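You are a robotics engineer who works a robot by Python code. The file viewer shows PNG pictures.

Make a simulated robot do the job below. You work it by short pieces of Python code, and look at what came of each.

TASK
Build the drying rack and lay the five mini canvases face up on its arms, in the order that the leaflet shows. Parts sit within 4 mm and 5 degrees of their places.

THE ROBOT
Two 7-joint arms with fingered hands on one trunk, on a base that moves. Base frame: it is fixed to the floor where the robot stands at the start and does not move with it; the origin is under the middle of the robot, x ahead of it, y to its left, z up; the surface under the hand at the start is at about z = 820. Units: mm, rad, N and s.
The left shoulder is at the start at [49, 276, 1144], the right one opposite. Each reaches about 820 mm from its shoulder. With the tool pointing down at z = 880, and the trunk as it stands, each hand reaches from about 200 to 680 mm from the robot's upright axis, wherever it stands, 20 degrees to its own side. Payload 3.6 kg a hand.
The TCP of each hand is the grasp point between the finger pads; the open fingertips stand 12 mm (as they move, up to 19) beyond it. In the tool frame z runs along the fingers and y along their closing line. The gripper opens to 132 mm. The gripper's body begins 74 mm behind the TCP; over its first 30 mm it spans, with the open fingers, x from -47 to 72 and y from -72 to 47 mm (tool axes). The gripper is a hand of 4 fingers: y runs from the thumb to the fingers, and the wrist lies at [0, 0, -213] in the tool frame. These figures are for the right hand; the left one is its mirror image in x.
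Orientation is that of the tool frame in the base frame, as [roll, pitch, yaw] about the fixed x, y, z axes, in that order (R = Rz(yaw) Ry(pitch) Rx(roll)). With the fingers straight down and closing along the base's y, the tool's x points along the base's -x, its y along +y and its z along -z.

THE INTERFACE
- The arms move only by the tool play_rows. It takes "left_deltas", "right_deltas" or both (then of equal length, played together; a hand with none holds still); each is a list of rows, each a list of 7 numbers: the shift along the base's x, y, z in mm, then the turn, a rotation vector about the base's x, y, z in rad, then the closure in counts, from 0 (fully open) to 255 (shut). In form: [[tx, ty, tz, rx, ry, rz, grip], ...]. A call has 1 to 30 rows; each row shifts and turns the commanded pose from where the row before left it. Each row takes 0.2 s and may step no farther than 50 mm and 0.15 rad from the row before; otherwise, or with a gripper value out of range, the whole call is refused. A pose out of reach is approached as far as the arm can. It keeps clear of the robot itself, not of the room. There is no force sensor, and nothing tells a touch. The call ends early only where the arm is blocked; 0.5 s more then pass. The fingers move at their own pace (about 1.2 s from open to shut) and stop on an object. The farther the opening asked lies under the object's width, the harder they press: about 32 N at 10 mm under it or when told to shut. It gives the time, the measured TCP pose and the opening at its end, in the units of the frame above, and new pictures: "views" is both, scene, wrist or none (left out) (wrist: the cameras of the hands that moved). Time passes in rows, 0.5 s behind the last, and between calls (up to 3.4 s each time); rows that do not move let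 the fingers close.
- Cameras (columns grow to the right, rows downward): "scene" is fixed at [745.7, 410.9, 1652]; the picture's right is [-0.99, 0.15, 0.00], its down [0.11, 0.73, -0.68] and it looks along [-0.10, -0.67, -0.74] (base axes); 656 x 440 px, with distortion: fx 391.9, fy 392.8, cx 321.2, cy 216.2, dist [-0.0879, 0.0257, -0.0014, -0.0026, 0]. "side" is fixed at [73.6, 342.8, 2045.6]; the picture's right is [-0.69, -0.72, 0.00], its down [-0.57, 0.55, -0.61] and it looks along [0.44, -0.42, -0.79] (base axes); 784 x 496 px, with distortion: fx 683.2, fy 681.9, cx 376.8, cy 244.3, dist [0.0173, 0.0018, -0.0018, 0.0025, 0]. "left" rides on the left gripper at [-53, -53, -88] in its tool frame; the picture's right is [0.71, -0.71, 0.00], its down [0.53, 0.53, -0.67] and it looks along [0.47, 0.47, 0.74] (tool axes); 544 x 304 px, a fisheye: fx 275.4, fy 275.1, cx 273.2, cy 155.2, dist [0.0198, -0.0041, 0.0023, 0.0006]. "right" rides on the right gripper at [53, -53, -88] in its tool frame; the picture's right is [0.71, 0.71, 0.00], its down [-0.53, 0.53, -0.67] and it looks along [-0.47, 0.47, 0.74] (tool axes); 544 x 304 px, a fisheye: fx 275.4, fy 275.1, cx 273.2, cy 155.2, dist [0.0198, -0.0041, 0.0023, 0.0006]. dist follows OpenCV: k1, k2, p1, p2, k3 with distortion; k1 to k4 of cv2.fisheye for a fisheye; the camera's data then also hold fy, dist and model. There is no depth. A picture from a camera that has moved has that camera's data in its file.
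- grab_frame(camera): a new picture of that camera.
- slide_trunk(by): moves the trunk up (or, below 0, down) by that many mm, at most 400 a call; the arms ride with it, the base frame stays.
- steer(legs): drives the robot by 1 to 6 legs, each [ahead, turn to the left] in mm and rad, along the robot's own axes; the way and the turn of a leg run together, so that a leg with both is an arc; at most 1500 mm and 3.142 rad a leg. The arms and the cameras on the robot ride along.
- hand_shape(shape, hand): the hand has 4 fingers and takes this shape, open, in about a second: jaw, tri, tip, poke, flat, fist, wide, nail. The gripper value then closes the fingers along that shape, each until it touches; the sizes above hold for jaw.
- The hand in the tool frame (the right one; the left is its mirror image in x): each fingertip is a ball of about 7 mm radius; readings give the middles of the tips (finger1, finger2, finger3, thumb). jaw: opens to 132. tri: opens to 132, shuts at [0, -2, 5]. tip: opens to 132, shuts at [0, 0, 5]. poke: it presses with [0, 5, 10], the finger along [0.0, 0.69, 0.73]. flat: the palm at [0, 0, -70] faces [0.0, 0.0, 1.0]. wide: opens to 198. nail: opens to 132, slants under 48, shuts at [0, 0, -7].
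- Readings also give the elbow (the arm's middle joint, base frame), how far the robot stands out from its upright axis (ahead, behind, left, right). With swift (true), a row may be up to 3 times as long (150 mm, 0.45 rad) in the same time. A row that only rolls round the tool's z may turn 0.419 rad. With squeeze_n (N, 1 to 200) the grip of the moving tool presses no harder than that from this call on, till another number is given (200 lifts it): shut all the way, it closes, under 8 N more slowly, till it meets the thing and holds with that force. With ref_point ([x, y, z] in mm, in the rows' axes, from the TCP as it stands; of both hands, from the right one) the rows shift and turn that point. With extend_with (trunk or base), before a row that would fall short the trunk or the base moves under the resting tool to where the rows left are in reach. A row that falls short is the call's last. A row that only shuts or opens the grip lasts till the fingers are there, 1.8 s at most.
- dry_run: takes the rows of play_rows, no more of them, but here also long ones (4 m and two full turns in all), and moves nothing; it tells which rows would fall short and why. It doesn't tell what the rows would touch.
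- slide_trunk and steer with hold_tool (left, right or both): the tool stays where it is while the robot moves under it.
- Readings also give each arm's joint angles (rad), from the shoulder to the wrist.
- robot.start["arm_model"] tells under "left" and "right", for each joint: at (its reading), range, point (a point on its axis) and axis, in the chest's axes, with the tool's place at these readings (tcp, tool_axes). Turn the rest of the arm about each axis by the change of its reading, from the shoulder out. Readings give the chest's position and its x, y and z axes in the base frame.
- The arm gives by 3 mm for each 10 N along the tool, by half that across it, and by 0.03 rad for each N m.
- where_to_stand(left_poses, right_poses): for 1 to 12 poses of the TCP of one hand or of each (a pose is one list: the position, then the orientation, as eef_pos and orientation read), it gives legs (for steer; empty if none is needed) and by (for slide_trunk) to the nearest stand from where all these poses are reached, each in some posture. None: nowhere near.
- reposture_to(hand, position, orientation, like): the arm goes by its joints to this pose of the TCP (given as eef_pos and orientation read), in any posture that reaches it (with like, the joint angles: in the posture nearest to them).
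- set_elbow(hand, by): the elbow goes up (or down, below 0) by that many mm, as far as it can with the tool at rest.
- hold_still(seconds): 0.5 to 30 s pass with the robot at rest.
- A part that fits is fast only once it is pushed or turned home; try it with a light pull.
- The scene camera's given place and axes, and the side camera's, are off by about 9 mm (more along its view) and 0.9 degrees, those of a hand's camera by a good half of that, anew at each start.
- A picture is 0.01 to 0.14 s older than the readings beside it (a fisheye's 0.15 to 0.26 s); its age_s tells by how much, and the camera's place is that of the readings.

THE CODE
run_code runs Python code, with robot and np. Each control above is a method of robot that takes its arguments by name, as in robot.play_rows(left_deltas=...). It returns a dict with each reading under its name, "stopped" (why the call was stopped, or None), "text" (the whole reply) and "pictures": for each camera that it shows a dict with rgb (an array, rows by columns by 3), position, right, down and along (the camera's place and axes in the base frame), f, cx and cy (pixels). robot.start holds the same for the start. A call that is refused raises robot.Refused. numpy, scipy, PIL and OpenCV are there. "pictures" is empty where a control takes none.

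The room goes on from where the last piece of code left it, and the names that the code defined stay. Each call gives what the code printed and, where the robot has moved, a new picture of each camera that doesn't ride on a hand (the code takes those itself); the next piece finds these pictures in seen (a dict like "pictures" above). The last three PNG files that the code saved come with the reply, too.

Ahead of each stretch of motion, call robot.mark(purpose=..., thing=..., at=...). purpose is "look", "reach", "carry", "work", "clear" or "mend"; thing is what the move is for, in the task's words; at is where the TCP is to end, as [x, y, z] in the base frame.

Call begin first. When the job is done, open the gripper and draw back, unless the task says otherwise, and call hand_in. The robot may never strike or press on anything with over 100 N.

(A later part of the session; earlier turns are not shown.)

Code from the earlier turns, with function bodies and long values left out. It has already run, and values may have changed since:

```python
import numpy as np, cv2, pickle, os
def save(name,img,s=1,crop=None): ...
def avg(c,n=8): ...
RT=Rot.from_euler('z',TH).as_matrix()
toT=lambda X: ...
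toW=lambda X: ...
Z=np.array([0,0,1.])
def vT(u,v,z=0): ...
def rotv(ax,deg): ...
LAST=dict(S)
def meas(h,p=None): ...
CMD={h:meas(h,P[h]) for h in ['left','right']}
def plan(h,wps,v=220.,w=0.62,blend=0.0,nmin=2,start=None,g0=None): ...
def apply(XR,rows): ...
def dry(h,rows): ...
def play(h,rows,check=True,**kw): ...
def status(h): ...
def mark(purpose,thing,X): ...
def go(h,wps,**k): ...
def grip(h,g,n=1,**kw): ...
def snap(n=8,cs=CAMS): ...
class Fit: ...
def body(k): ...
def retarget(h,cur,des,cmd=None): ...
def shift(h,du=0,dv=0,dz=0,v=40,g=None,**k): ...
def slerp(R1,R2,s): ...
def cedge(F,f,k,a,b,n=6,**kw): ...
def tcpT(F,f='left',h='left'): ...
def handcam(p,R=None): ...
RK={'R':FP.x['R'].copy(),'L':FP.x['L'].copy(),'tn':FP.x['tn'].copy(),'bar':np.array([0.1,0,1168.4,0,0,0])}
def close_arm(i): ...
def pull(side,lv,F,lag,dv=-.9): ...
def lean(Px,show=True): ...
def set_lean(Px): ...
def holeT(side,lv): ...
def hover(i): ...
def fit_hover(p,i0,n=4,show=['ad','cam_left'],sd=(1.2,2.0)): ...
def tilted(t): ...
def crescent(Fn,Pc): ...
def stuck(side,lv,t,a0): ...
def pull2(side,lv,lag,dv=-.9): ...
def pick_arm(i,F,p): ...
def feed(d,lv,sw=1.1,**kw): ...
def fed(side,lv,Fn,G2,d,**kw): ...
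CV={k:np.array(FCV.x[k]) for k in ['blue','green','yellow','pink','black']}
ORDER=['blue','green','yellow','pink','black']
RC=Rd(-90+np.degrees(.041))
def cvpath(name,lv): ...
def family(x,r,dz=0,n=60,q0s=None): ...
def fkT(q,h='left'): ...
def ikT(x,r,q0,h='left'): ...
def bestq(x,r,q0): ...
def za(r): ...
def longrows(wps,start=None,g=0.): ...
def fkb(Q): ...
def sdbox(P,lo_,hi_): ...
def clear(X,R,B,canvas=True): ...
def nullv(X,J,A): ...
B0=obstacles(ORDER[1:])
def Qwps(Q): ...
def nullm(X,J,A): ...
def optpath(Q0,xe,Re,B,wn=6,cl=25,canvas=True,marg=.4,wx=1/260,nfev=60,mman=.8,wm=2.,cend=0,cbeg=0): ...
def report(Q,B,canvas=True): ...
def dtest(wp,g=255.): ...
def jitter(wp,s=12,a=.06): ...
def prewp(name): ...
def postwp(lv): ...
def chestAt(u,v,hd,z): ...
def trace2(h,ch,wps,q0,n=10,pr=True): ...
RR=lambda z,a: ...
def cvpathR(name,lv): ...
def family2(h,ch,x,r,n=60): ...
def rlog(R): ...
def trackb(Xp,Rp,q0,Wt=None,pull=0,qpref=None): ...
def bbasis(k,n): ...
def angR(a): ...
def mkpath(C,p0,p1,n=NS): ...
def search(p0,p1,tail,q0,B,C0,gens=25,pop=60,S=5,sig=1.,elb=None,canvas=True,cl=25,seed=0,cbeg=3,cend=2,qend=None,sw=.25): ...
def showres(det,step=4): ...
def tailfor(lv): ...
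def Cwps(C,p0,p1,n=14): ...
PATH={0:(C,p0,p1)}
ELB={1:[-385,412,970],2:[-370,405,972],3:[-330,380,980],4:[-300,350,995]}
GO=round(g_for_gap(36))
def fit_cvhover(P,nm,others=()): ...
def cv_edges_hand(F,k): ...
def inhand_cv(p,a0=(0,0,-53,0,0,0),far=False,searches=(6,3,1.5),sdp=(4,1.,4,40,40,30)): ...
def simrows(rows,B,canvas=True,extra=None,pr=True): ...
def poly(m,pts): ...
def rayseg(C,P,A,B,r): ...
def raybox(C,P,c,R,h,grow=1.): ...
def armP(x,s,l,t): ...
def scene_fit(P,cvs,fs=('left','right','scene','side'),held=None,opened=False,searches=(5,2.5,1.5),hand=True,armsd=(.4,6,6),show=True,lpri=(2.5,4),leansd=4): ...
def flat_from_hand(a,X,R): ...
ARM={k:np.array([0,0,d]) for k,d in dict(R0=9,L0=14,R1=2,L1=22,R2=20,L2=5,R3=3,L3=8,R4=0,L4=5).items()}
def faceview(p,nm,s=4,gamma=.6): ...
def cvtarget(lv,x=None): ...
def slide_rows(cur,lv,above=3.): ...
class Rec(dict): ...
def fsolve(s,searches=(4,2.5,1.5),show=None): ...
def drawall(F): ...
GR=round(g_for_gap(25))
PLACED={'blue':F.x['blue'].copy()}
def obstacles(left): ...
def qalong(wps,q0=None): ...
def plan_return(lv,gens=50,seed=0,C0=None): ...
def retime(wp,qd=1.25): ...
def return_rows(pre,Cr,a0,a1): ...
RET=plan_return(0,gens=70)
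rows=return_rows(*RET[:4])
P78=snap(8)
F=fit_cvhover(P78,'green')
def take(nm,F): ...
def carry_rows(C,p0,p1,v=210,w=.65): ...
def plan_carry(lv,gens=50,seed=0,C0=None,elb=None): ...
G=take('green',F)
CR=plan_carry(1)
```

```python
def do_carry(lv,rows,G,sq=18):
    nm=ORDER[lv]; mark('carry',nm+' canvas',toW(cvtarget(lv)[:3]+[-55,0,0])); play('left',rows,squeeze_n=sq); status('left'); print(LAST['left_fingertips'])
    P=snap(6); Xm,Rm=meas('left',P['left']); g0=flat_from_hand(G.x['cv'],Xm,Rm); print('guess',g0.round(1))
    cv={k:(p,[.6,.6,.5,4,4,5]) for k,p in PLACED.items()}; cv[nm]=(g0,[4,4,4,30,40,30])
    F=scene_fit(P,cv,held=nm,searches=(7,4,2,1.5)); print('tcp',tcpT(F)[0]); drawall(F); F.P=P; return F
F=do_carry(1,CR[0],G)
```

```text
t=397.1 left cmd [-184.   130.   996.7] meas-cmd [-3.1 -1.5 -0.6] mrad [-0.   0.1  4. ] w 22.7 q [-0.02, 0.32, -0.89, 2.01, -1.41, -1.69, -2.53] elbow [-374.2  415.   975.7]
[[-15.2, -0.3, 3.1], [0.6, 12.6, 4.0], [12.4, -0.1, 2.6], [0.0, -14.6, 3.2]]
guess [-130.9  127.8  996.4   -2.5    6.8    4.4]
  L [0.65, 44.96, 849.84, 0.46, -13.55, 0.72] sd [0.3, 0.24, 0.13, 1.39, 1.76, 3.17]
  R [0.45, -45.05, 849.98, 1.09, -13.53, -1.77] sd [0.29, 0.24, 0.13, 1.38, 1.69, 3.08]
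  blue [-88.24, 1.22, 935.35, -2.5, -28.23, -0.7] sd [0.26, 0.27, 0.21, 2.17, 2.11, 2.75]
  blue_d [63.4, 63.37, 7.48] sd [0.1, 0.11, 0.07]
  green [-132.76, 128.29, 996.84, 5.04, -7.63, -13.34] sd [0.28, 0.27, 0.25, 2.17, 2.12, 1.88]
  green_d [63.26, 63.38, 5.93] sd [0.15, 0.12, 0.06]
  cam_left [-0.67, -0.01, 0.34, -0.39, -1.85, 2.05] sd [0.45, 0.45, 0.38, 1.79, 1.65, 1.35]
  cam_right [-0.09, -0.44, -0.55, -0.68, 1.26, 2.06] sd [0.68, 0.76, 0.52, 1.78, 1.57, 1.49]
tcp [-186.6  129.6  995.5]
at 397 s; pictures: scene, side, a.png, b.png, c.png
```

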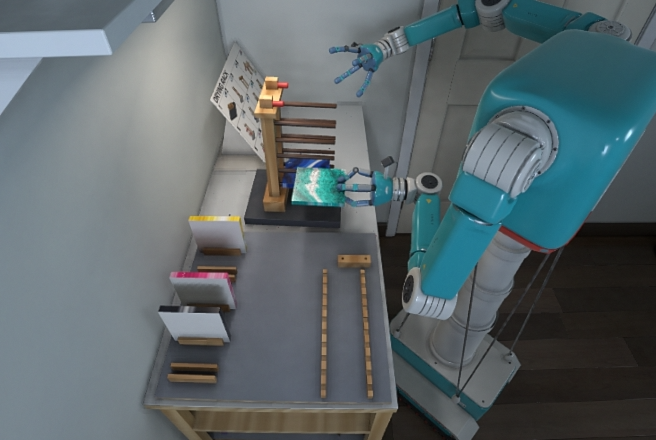

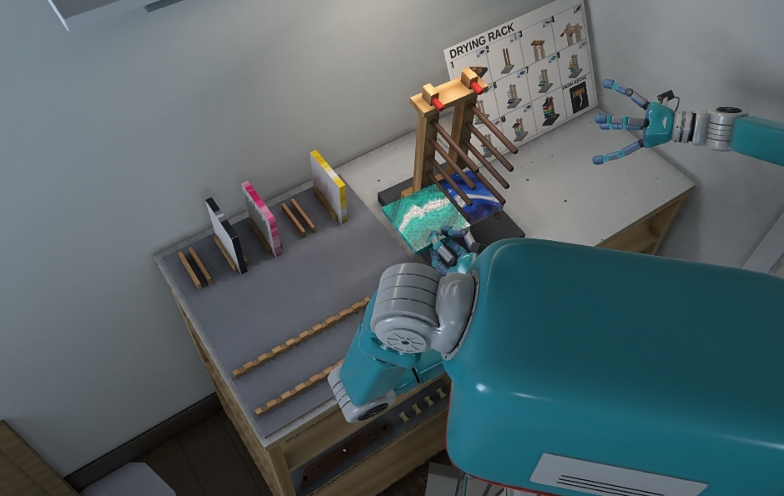

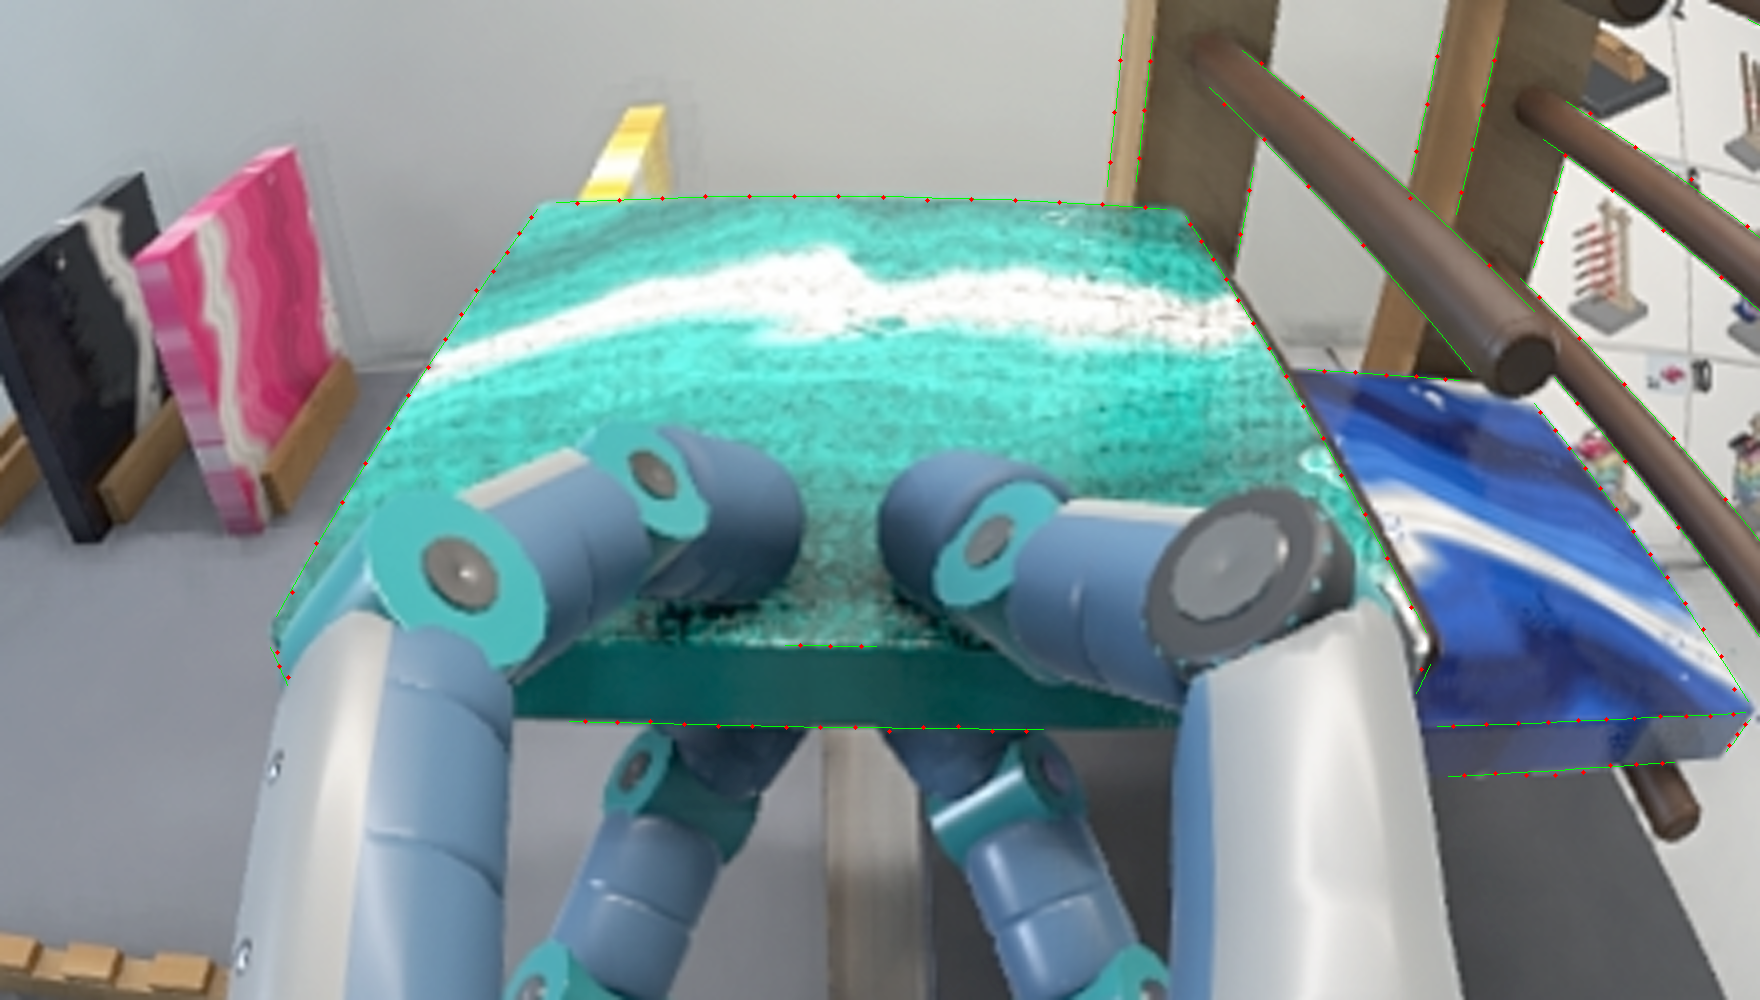

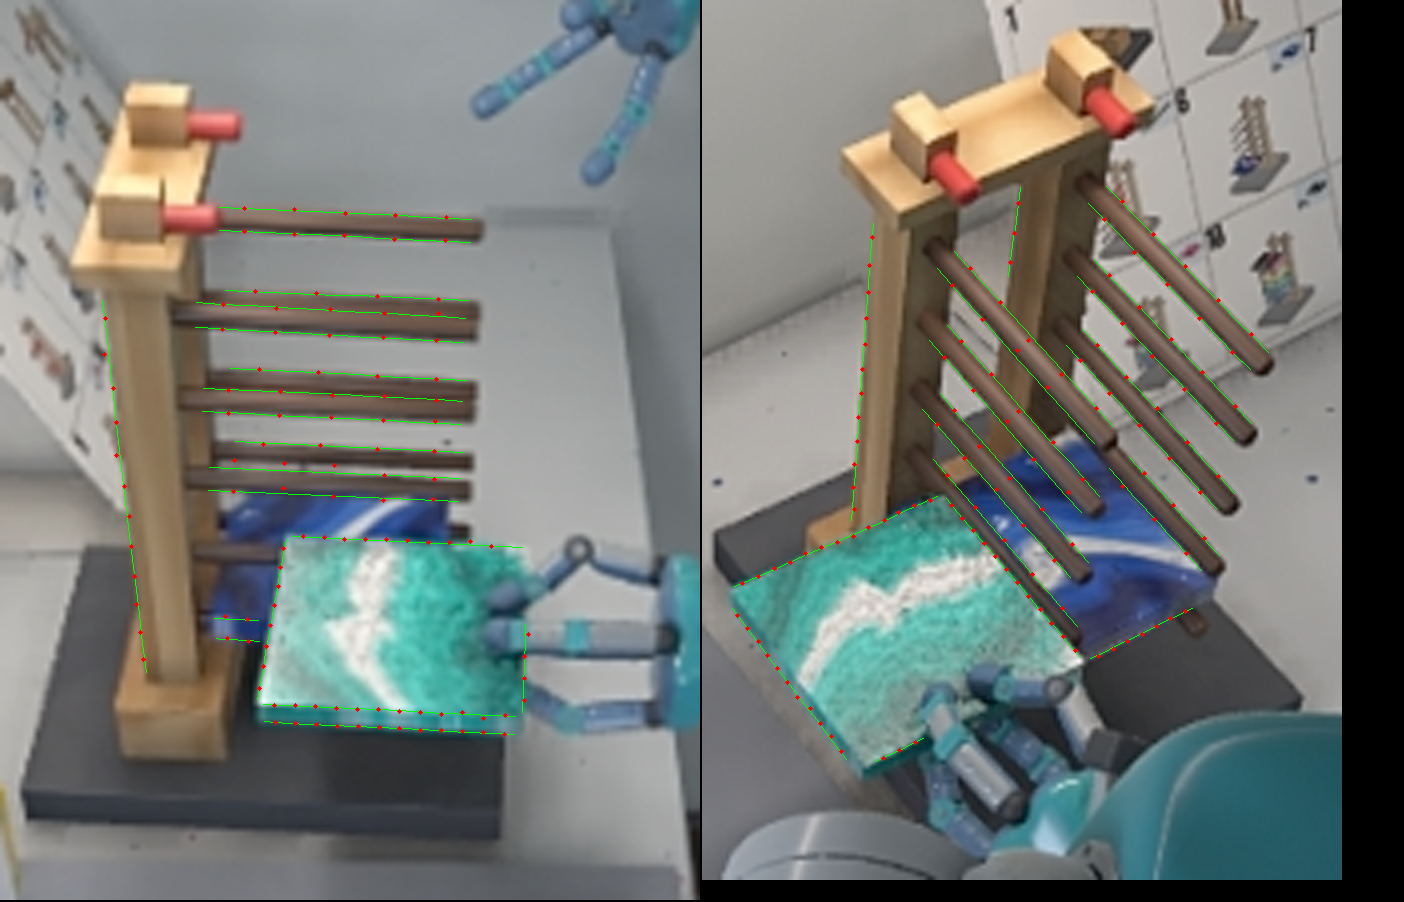

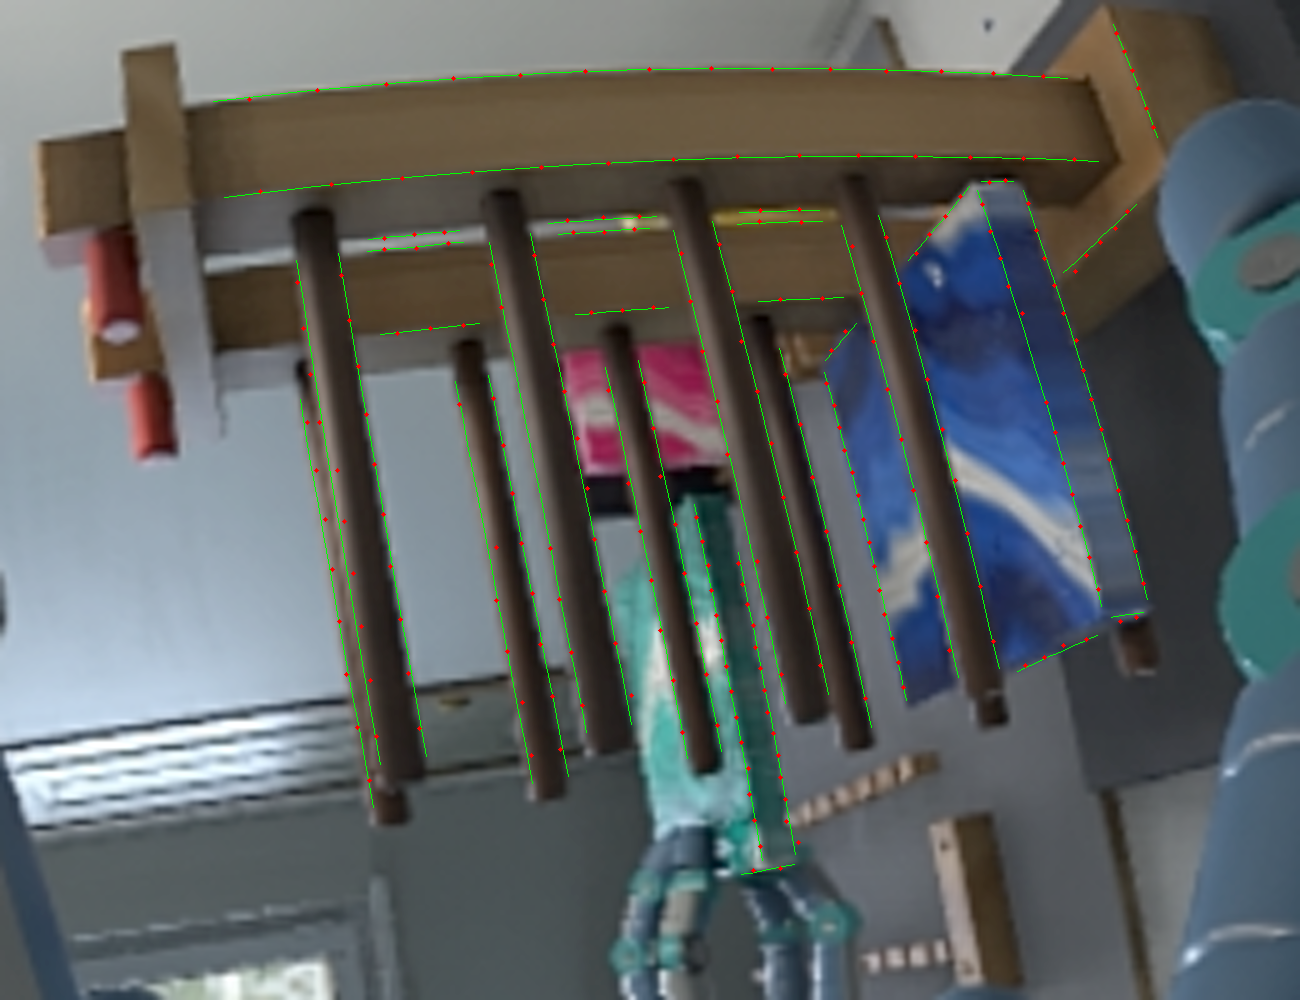

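```python
def keep(F,names=()):
    for k in ARM: ARM[k]=(F.x[k]+ARM[k])/2
    for s in 'LR': RK[s]=F.x[s]*[0,0,0,0,1,0]+RK[s]*[1,1,1,1,0,1]
    for k in list(PLACED)+list(names): PLACED[k]=F.x[k].copy()
def slide_rows(cur,lv,above=2.8,bias=(-1.2,0,0)):
    tg=cvtarget(lv); X0,R0=CMD['left']; x0=toT(X0)
    mid=tg+[-45,0,10,0,0,0]; Xm,Rm=retarget('left',cur,mid); Xe,Re=retarget('left',cur,tg+[bias[0],bias[1],above+bias[2],0,0,0]); xm=toT(Xm); xe=toT(Xe)
    wp=[(toW([xm[0],xm[1]+70,xm[2]]),Rm,255,160),(toW([xm[0],xm[1]+16,xm[2]]),Rm,255,140),(toW([xm[0]+5,xm[1]+3,xm[2]]),Rm,255,85),(toW([xm[0]+18,xm[1],xm[2]-1]),Rm,255,85),(Xe,Re,255,60)]
    print('target',tg.round(1),'tcp mid',xm.round(1),'end',xe.round(1)); return plan('left',wp,w=.5),Xe
def do_slide(lv,F,**k):
    nm=ORDER[lv]; keep(F); rows,Xe=slide_rows(F.x[nm],lv,**k); simrows(rows,B0,pr=False); mark('carry',nm+' canvas',Xe-Z*3); play('left',rows); status('left')
    P=snap(8); cv={k:(p,[.6,.6,.5,4,4,5]) for k,p in PLACED.items()}; cv[nm]=(cvtarget(lv)+[0,0,3,0,0,0],[3,3,3,8,8,8])
    F=scene_fit(P,cv,held=nm); print('tcp',tcpT(F)[0],'off target',(F.x[nm]-cvtarget(lv)).round(1)); drawall(F); F.P=P; return F
F=do_slide(1,F)
```

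```text
target [-88.2   0.  986.2  -6.1 -21.3   0. ] tcp mid [-184.4    1.   995.4] end [-140.6    1.   988.2]
rows 10 max step 28.4 0.009 end q [0.3, 0.08, -0.79, 1.53, -1.32, -1.62, -2.44] elbow [-351.  288.  986.] min margin 0.32 max joint step per row 0.1
t=399.4 left cmd [-140.6    1.   988.2] meas-cmd [-2.9  0.2 -0.4] mrad [ 2.9  5.5 -1.9] w 22.1 q [0.3, 0.08, -0.79, 1.54, -1.32, -1.62, -2.45] elbow [-353.1  288.1  989.5]
  L [0.62, 44.97, 849.83, 0.37, -12.96, -1.57] sd [0.32, 0.24, 0.13, 1.42, 1.83, 3.29]
  R [0.65, -45.03, 849.96, 0.65, -12.96, -1.94] sd [0.3, 0.24, 0.13, 1.41, 1.73, 3.17]
  blue [-88.5, 0.95, 935.64, -0.72, -29.39, 0.49] sd [0.3, 0.31, 0.24, 3.3, 2.69, 3.11]
  blue_d [63.43, 63.4, 7.51] sd [0.11, 0.12, 0.07]
  green [-90.78, 3.16, 988.56, -6.71, -15.94, -0.09] sd [0.32, 0.28, 0.19, 2.49, 2.4, 3.27]
  green_d [63.09, 63.01, 5.94] sd [0.2, 0.15, 0.05]
  cam_left [-1.61, 1.12, -0.82, -1.43, 0.32, 1.51] sd [0.54, 0.5, 0.36, 2.23, 2.52, 2.2]
  cam_right [0.35, -0.61, -0.71, -0.72, -0.13, 1.07] sd [0.7, 0.76, 0.55, 1.86, 1.68, 1.53]
tcp [-144.9    3.3  987.3] off target [-2.6  3.2  2.4 -0.6  5.4 -0.1]
at 399 s; pictures: scene, side, a.png, b.png, c.png
```

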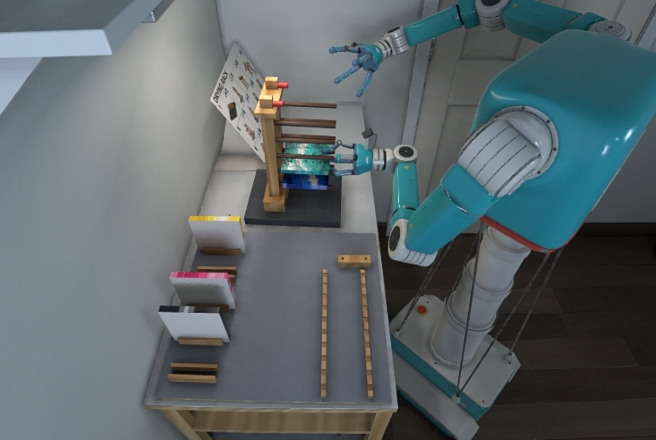

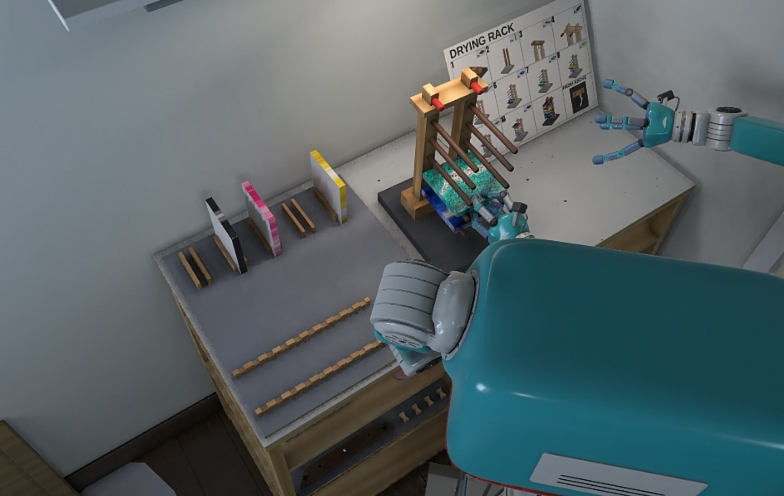

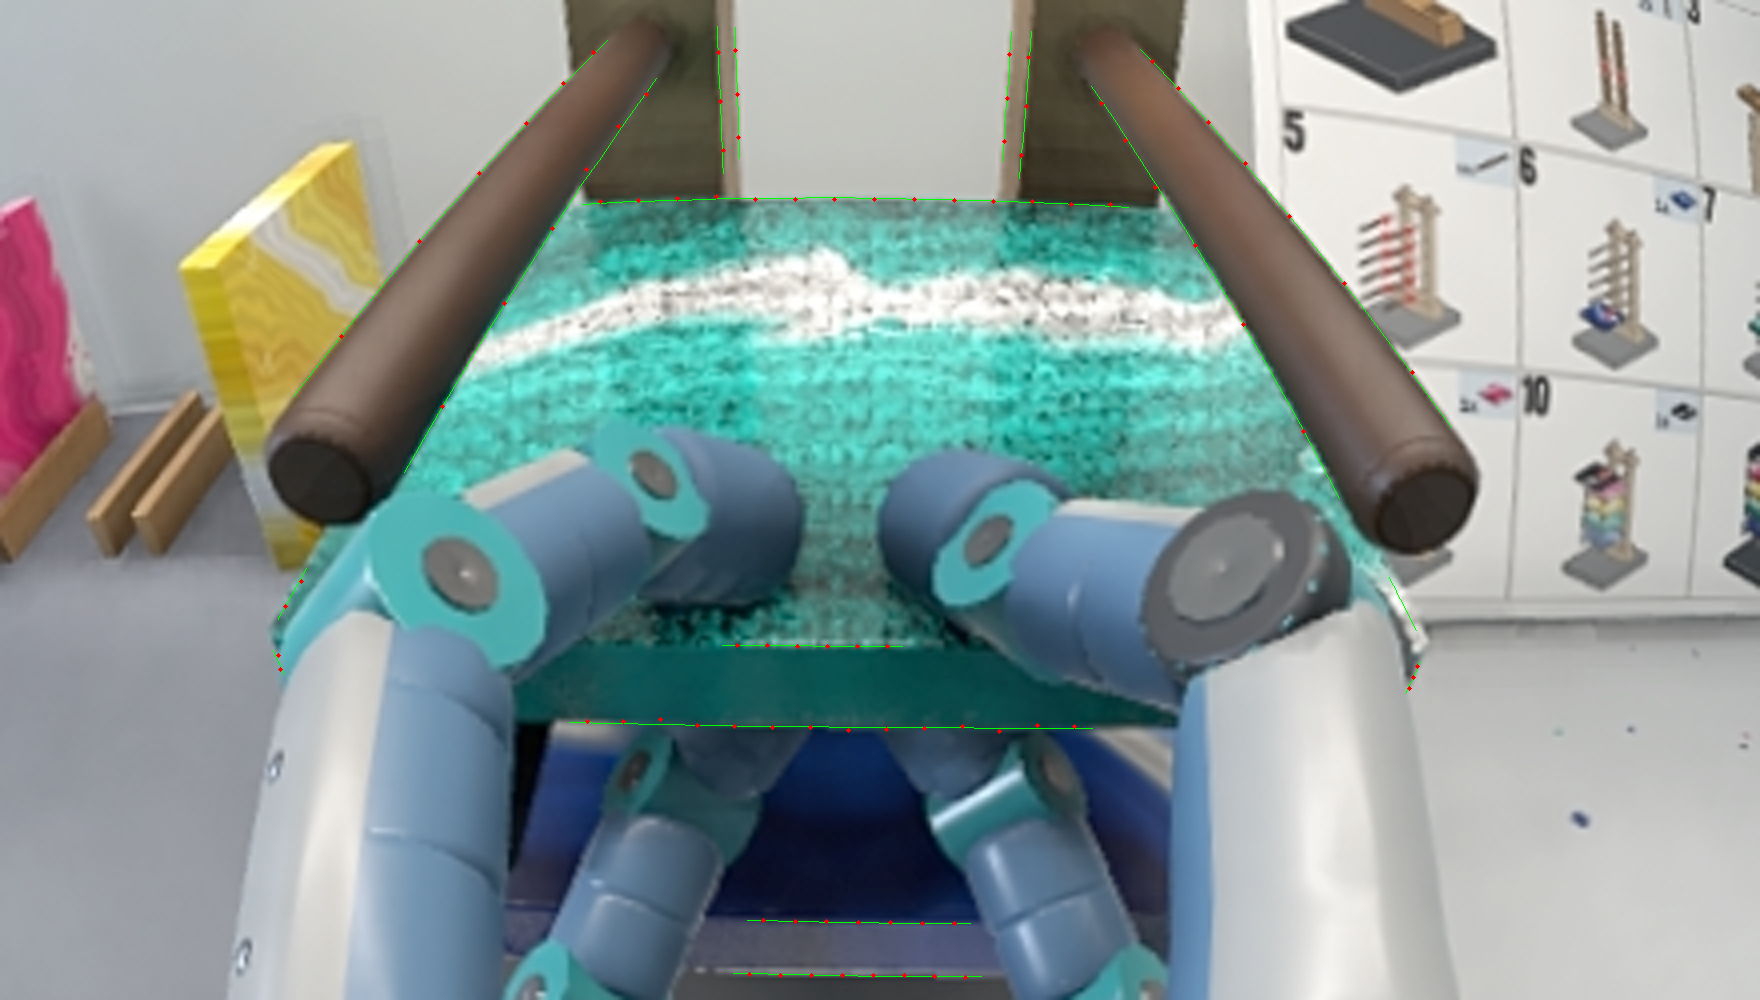

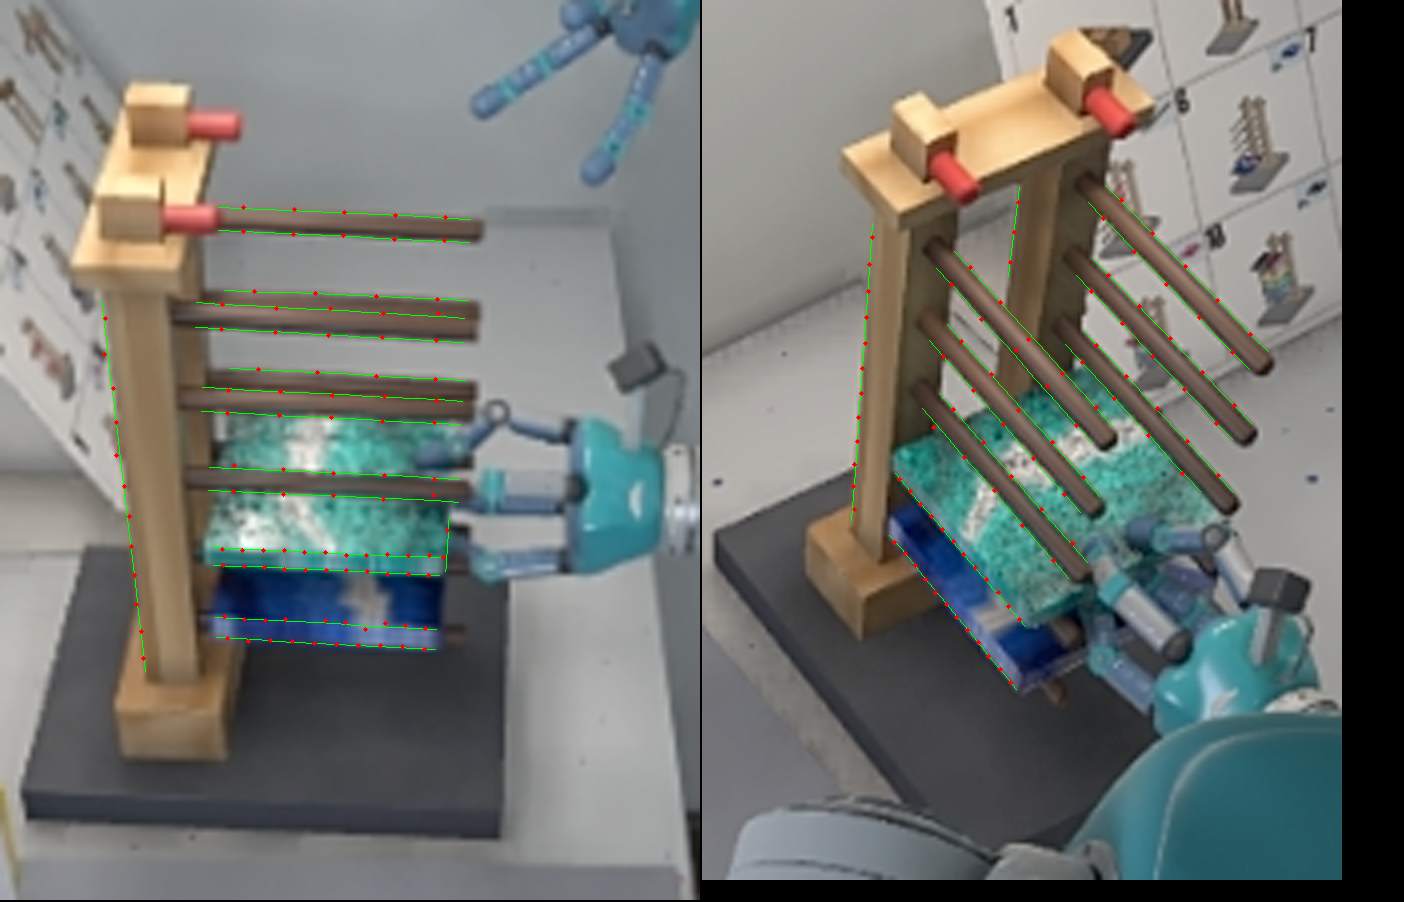

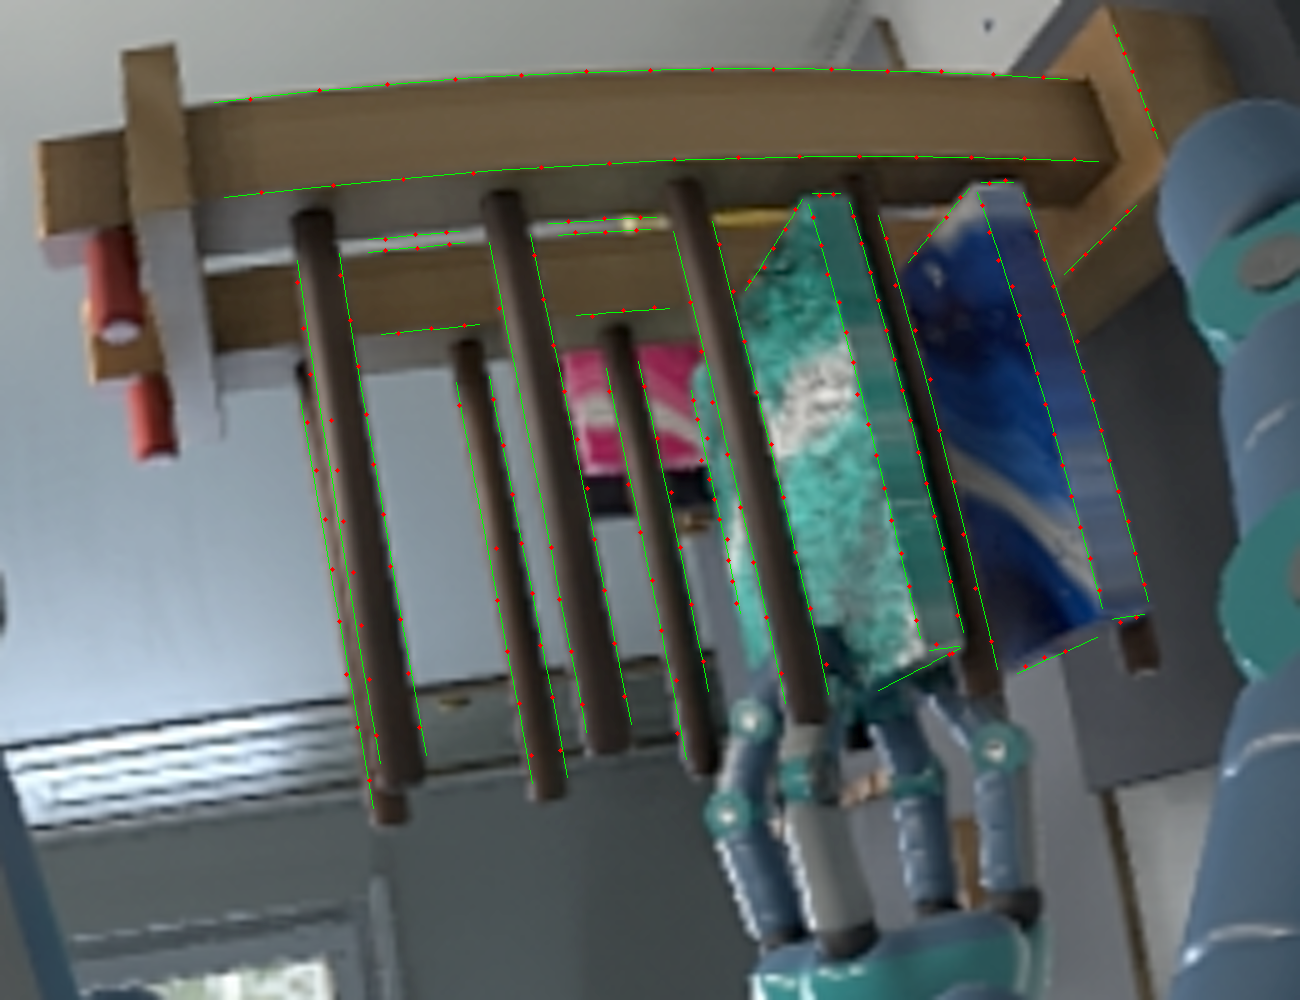

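```python
def measure_held(lv,dz=0.):
    nm=ORDER[lv]; P=snap(8); cv={k:(p,[.6,.6,.5,4,4,5]) for k,p in PLACED.items()}; cv[nm]=(cvtarget(lv)+[0,0,dz,0,0,0],[3,3,3,8,8,8])
    F=scene_fit(P,cv,held=nm,show=False); F.off=F.x[nm]-cvtarget(lv); print('held, off target',F.off.round(1)); F.P=P; return F
def let_go(lv):
    nm=ORDER[lv]; mark('clear',nm+' canvas',CMD['left'][0]+vT(-45,0,0)); grip('left',GR); status('left')
    P=snap(8); cv={k:(p,[.6,.6,.5,4,4,5]) for k,p in PLACED.items()}; cv[nm]=(cvtarget(lv),[3,3,3,8,8,8])
    F=scene_fit(P,cv,opened=True); print('tcp',tcpT(F)[0],'off target',(F.x[nm]-cvtarget(lv)).round(1)); drawall(F); F.P=P; return F
def set_down(lv,F):
    nm=ORDER[lv]; d=cvtarget(lv)[:3]-F.x[nm][:3]; X,R=CMD['left']
    go('left',[(X+vT(d[0]*.9,d[1]*.9,d[2]*.35),R,255,14),(X+vT(*d),R,255,10)]); status('left')
    F=measure_held(lv)
    if np.hypot(*F.off[:2])<1.3 and F.off[2]<1.5: return let_go(lv)
    drawall(F); return F
F=set_down(1,F)
```

```text
t=400.7 left cmd [-138.    -2.1  985.8] meas-cmd [-2.3  1.2 -0.3] mrad [ 3.3 -1.5  6.3] w 22.1 q [0.31, 0.07, -0.79, 1.51, -1.33, -1.62, -2.44] elbow [-352.8  284.6  984. ]
held, off target [ 2.  -0.3  0.1 -3.   1.1  7.2]
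at 401 s; pictures: scene, side, a.png, b.png, c.png
```

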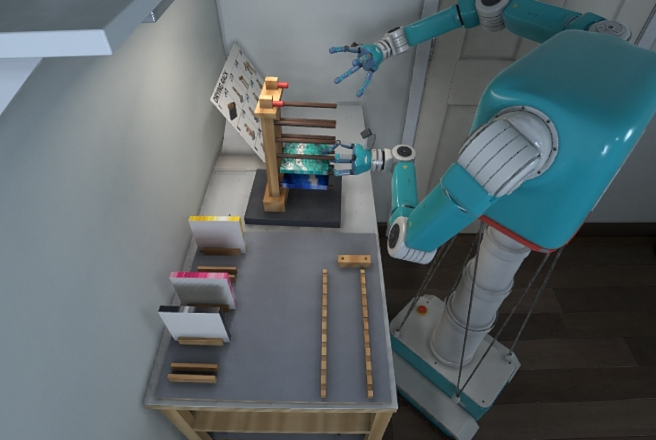

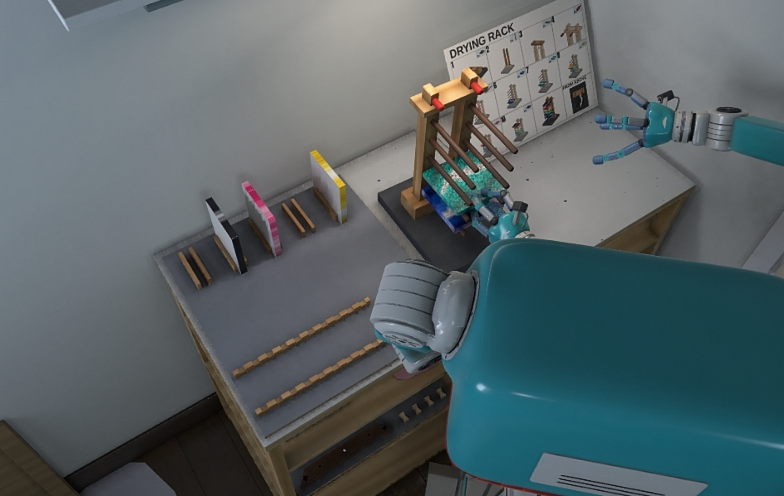

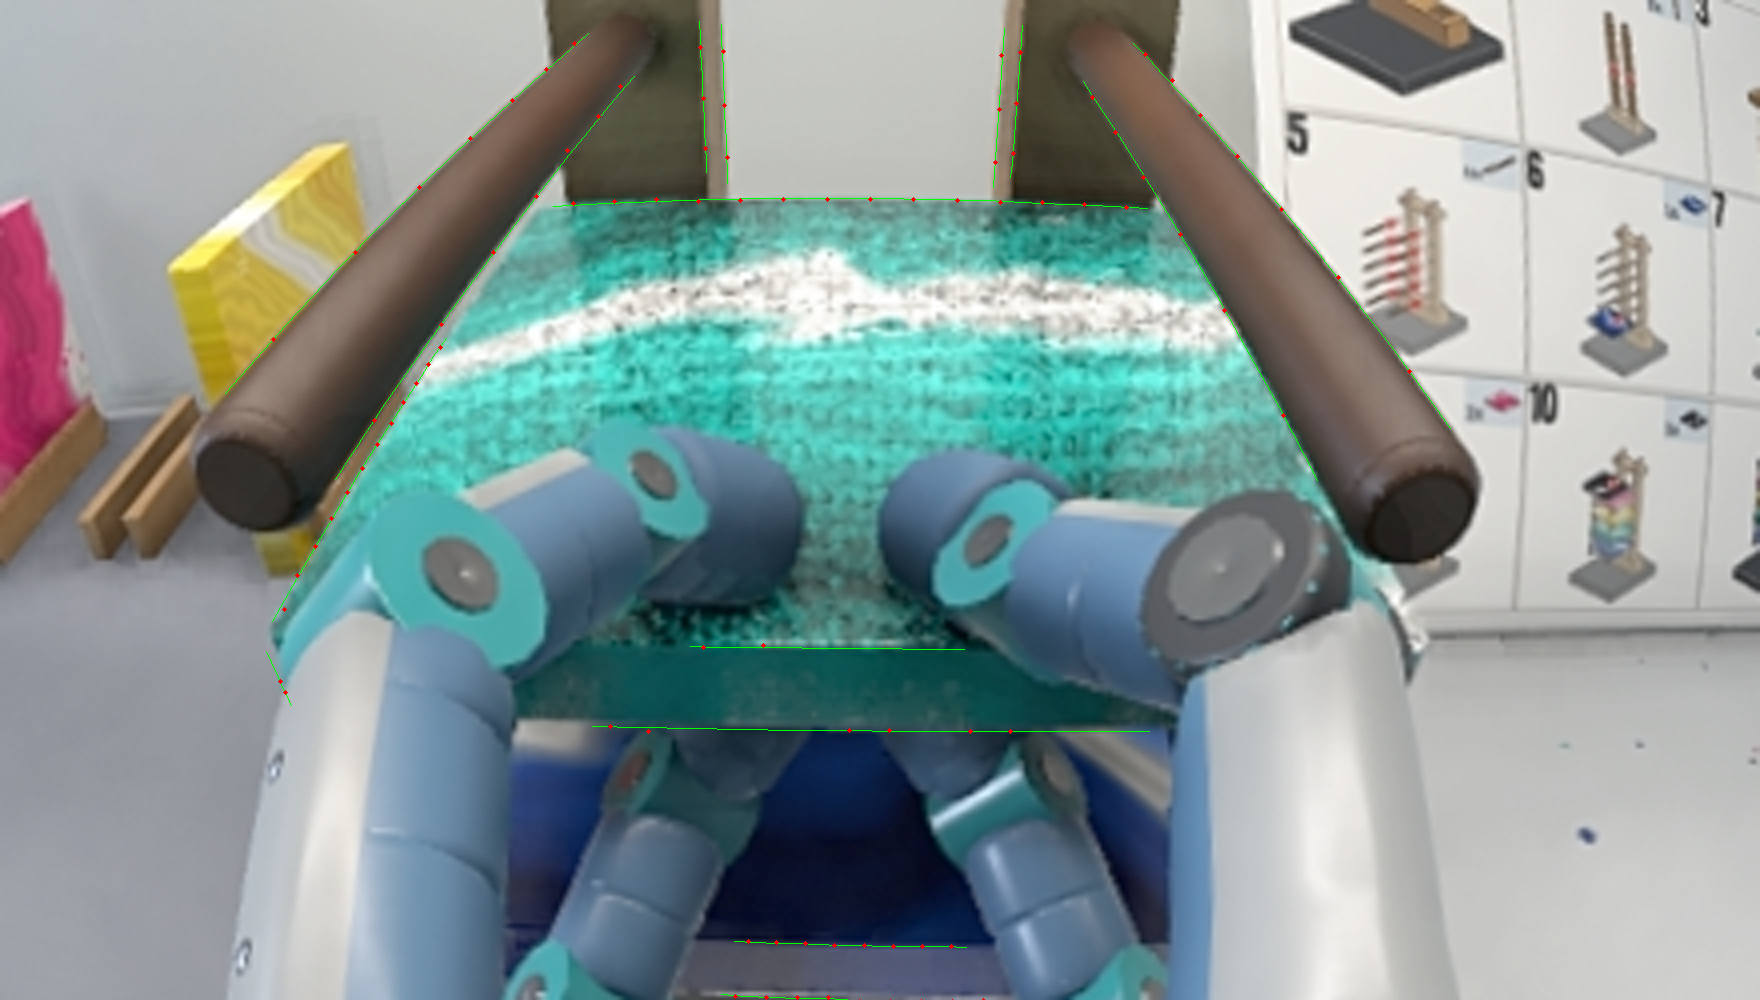

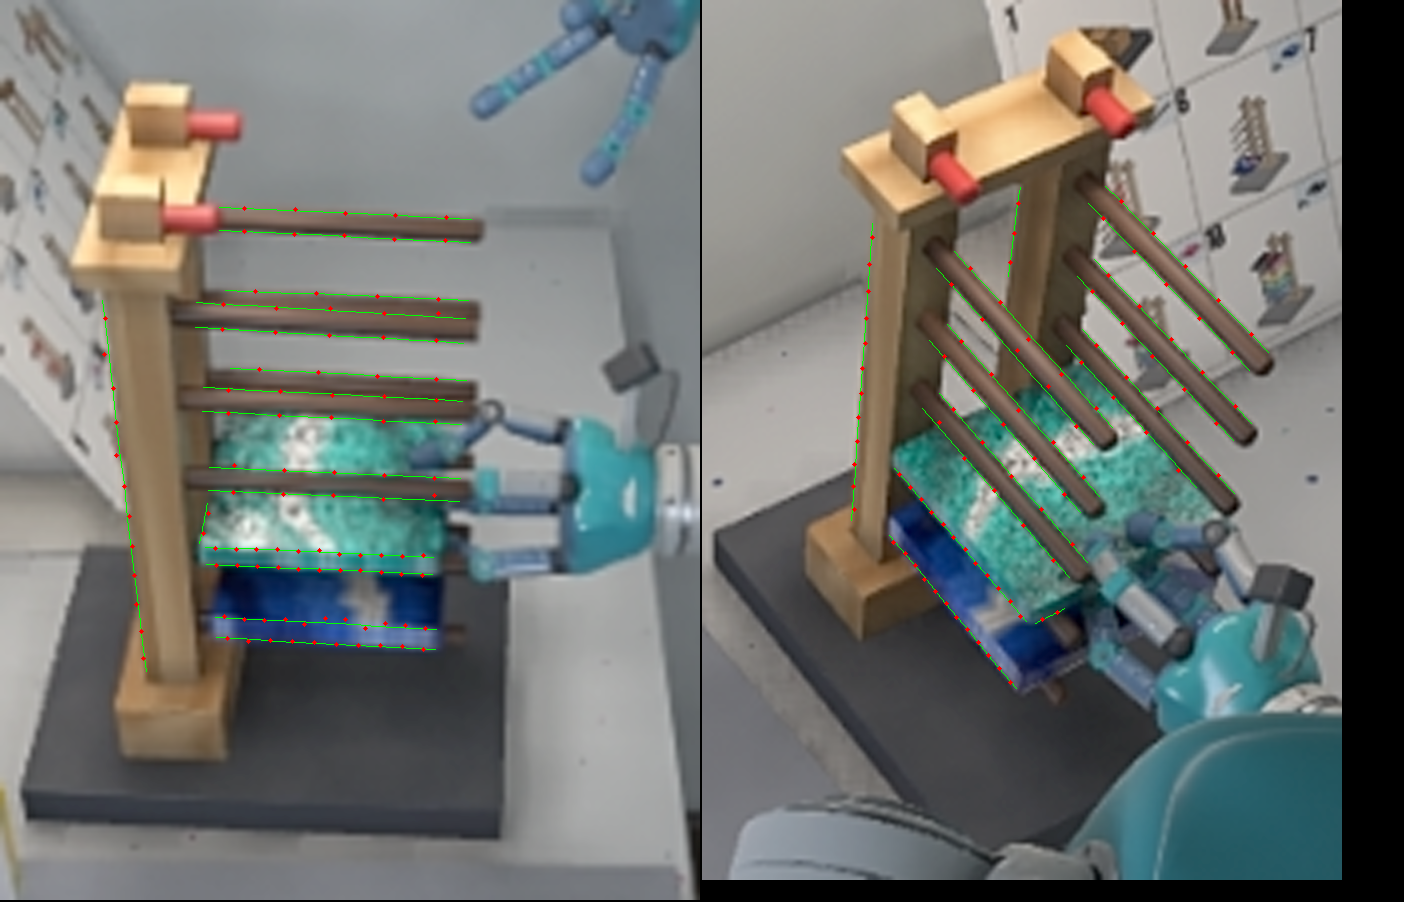

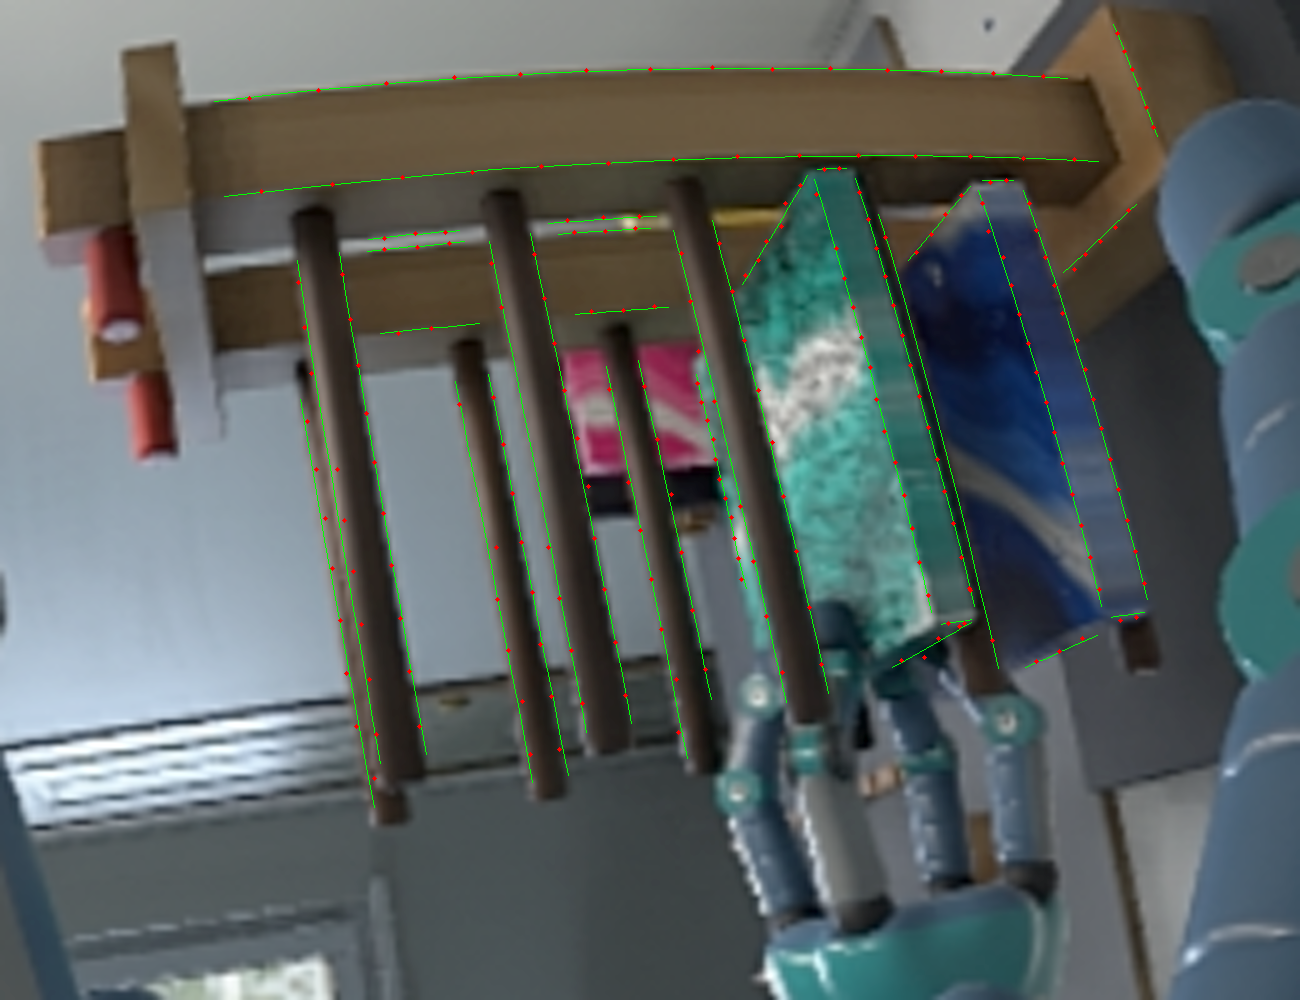

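```python
shift('left',-1.7,0.1,-0.2,v=10); status('left'); F=measure_held(1)
if np.hypot(*F.off[:2])<1.4 and F.off[2]<1.5: F=let_go(1)
```

```text
t=401.8 left cmd [-139.7   -2.   985.6] meas-cmd [-2.7  1.2 -0.5] mrad [ 3.5 -0.1  7. ] w 22.2 q [0.31, 0.07, -0.79, 1.51, -1.33, -1.63, -2.44] elbow [-352.8  284.6  984. ]
held, off target [ 0.4 -0.3 -0.  -1.4  0.1  5.4]
t=403.0 left cmd [-139.7   -2.   985.6] meas-cmd [-2.7  1.1 -0.2] mrad [ 2.4 -2.3  6.6] w 41.7 q [0.31, 0.07, -0.79, 1.51, -1.33, -1.63, -2.44] elbow [-352.8  284.6  984. ]
  L [0.7, 44.91, 849.85, 0.34, -13.43, -0.74] sd [0.32, 0.25, 0.13, 1.42, 1.83, 3.3]
  R [0.48, -45.0, 849.93, 0.84, -13.27, -2.03] sd [0.31, 0.24, 0.13, 1.41, 1.76, 3.21]
  blue [-88.5, 0.99, 935.66, -2.14, -25.22, 1.22] sd [0.31, 0.31, 0.24, 3.21, 2.65, 2.84]
  blue_d [63.41, 63.4, 7.52] sd [0.11, 0.12, 0.06]
  green [-87.08, 0.19, 985.51, -1.18, -26.71, 13.81] sd [0.35, 0.33, 0.21, 2.64, 2.38, 2.93]
  green_d [63.38, 63.41, 7.41] sd [0.11, 0.12, 0.05]
  cam_left [0.26, 0.42, 2.12, 2.49, -0.07, 1.57] sd [0.6, 0.49, 0.39, 2.24, 2.75, 2.14]
  cam_right [-0.16, -0.05, -0.26, 0.11, 0.78, 1.7] sd [0.7, 0.77, 0.56, 1.89, 1.68, 1.54]
tcp [-141.    -0.8  984.2] off target [ 1.1  0.2 -0.7  4.9 -5.4 13.8]
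at 403 s; pictures: scene, side, a.png, b.png, c.png
```

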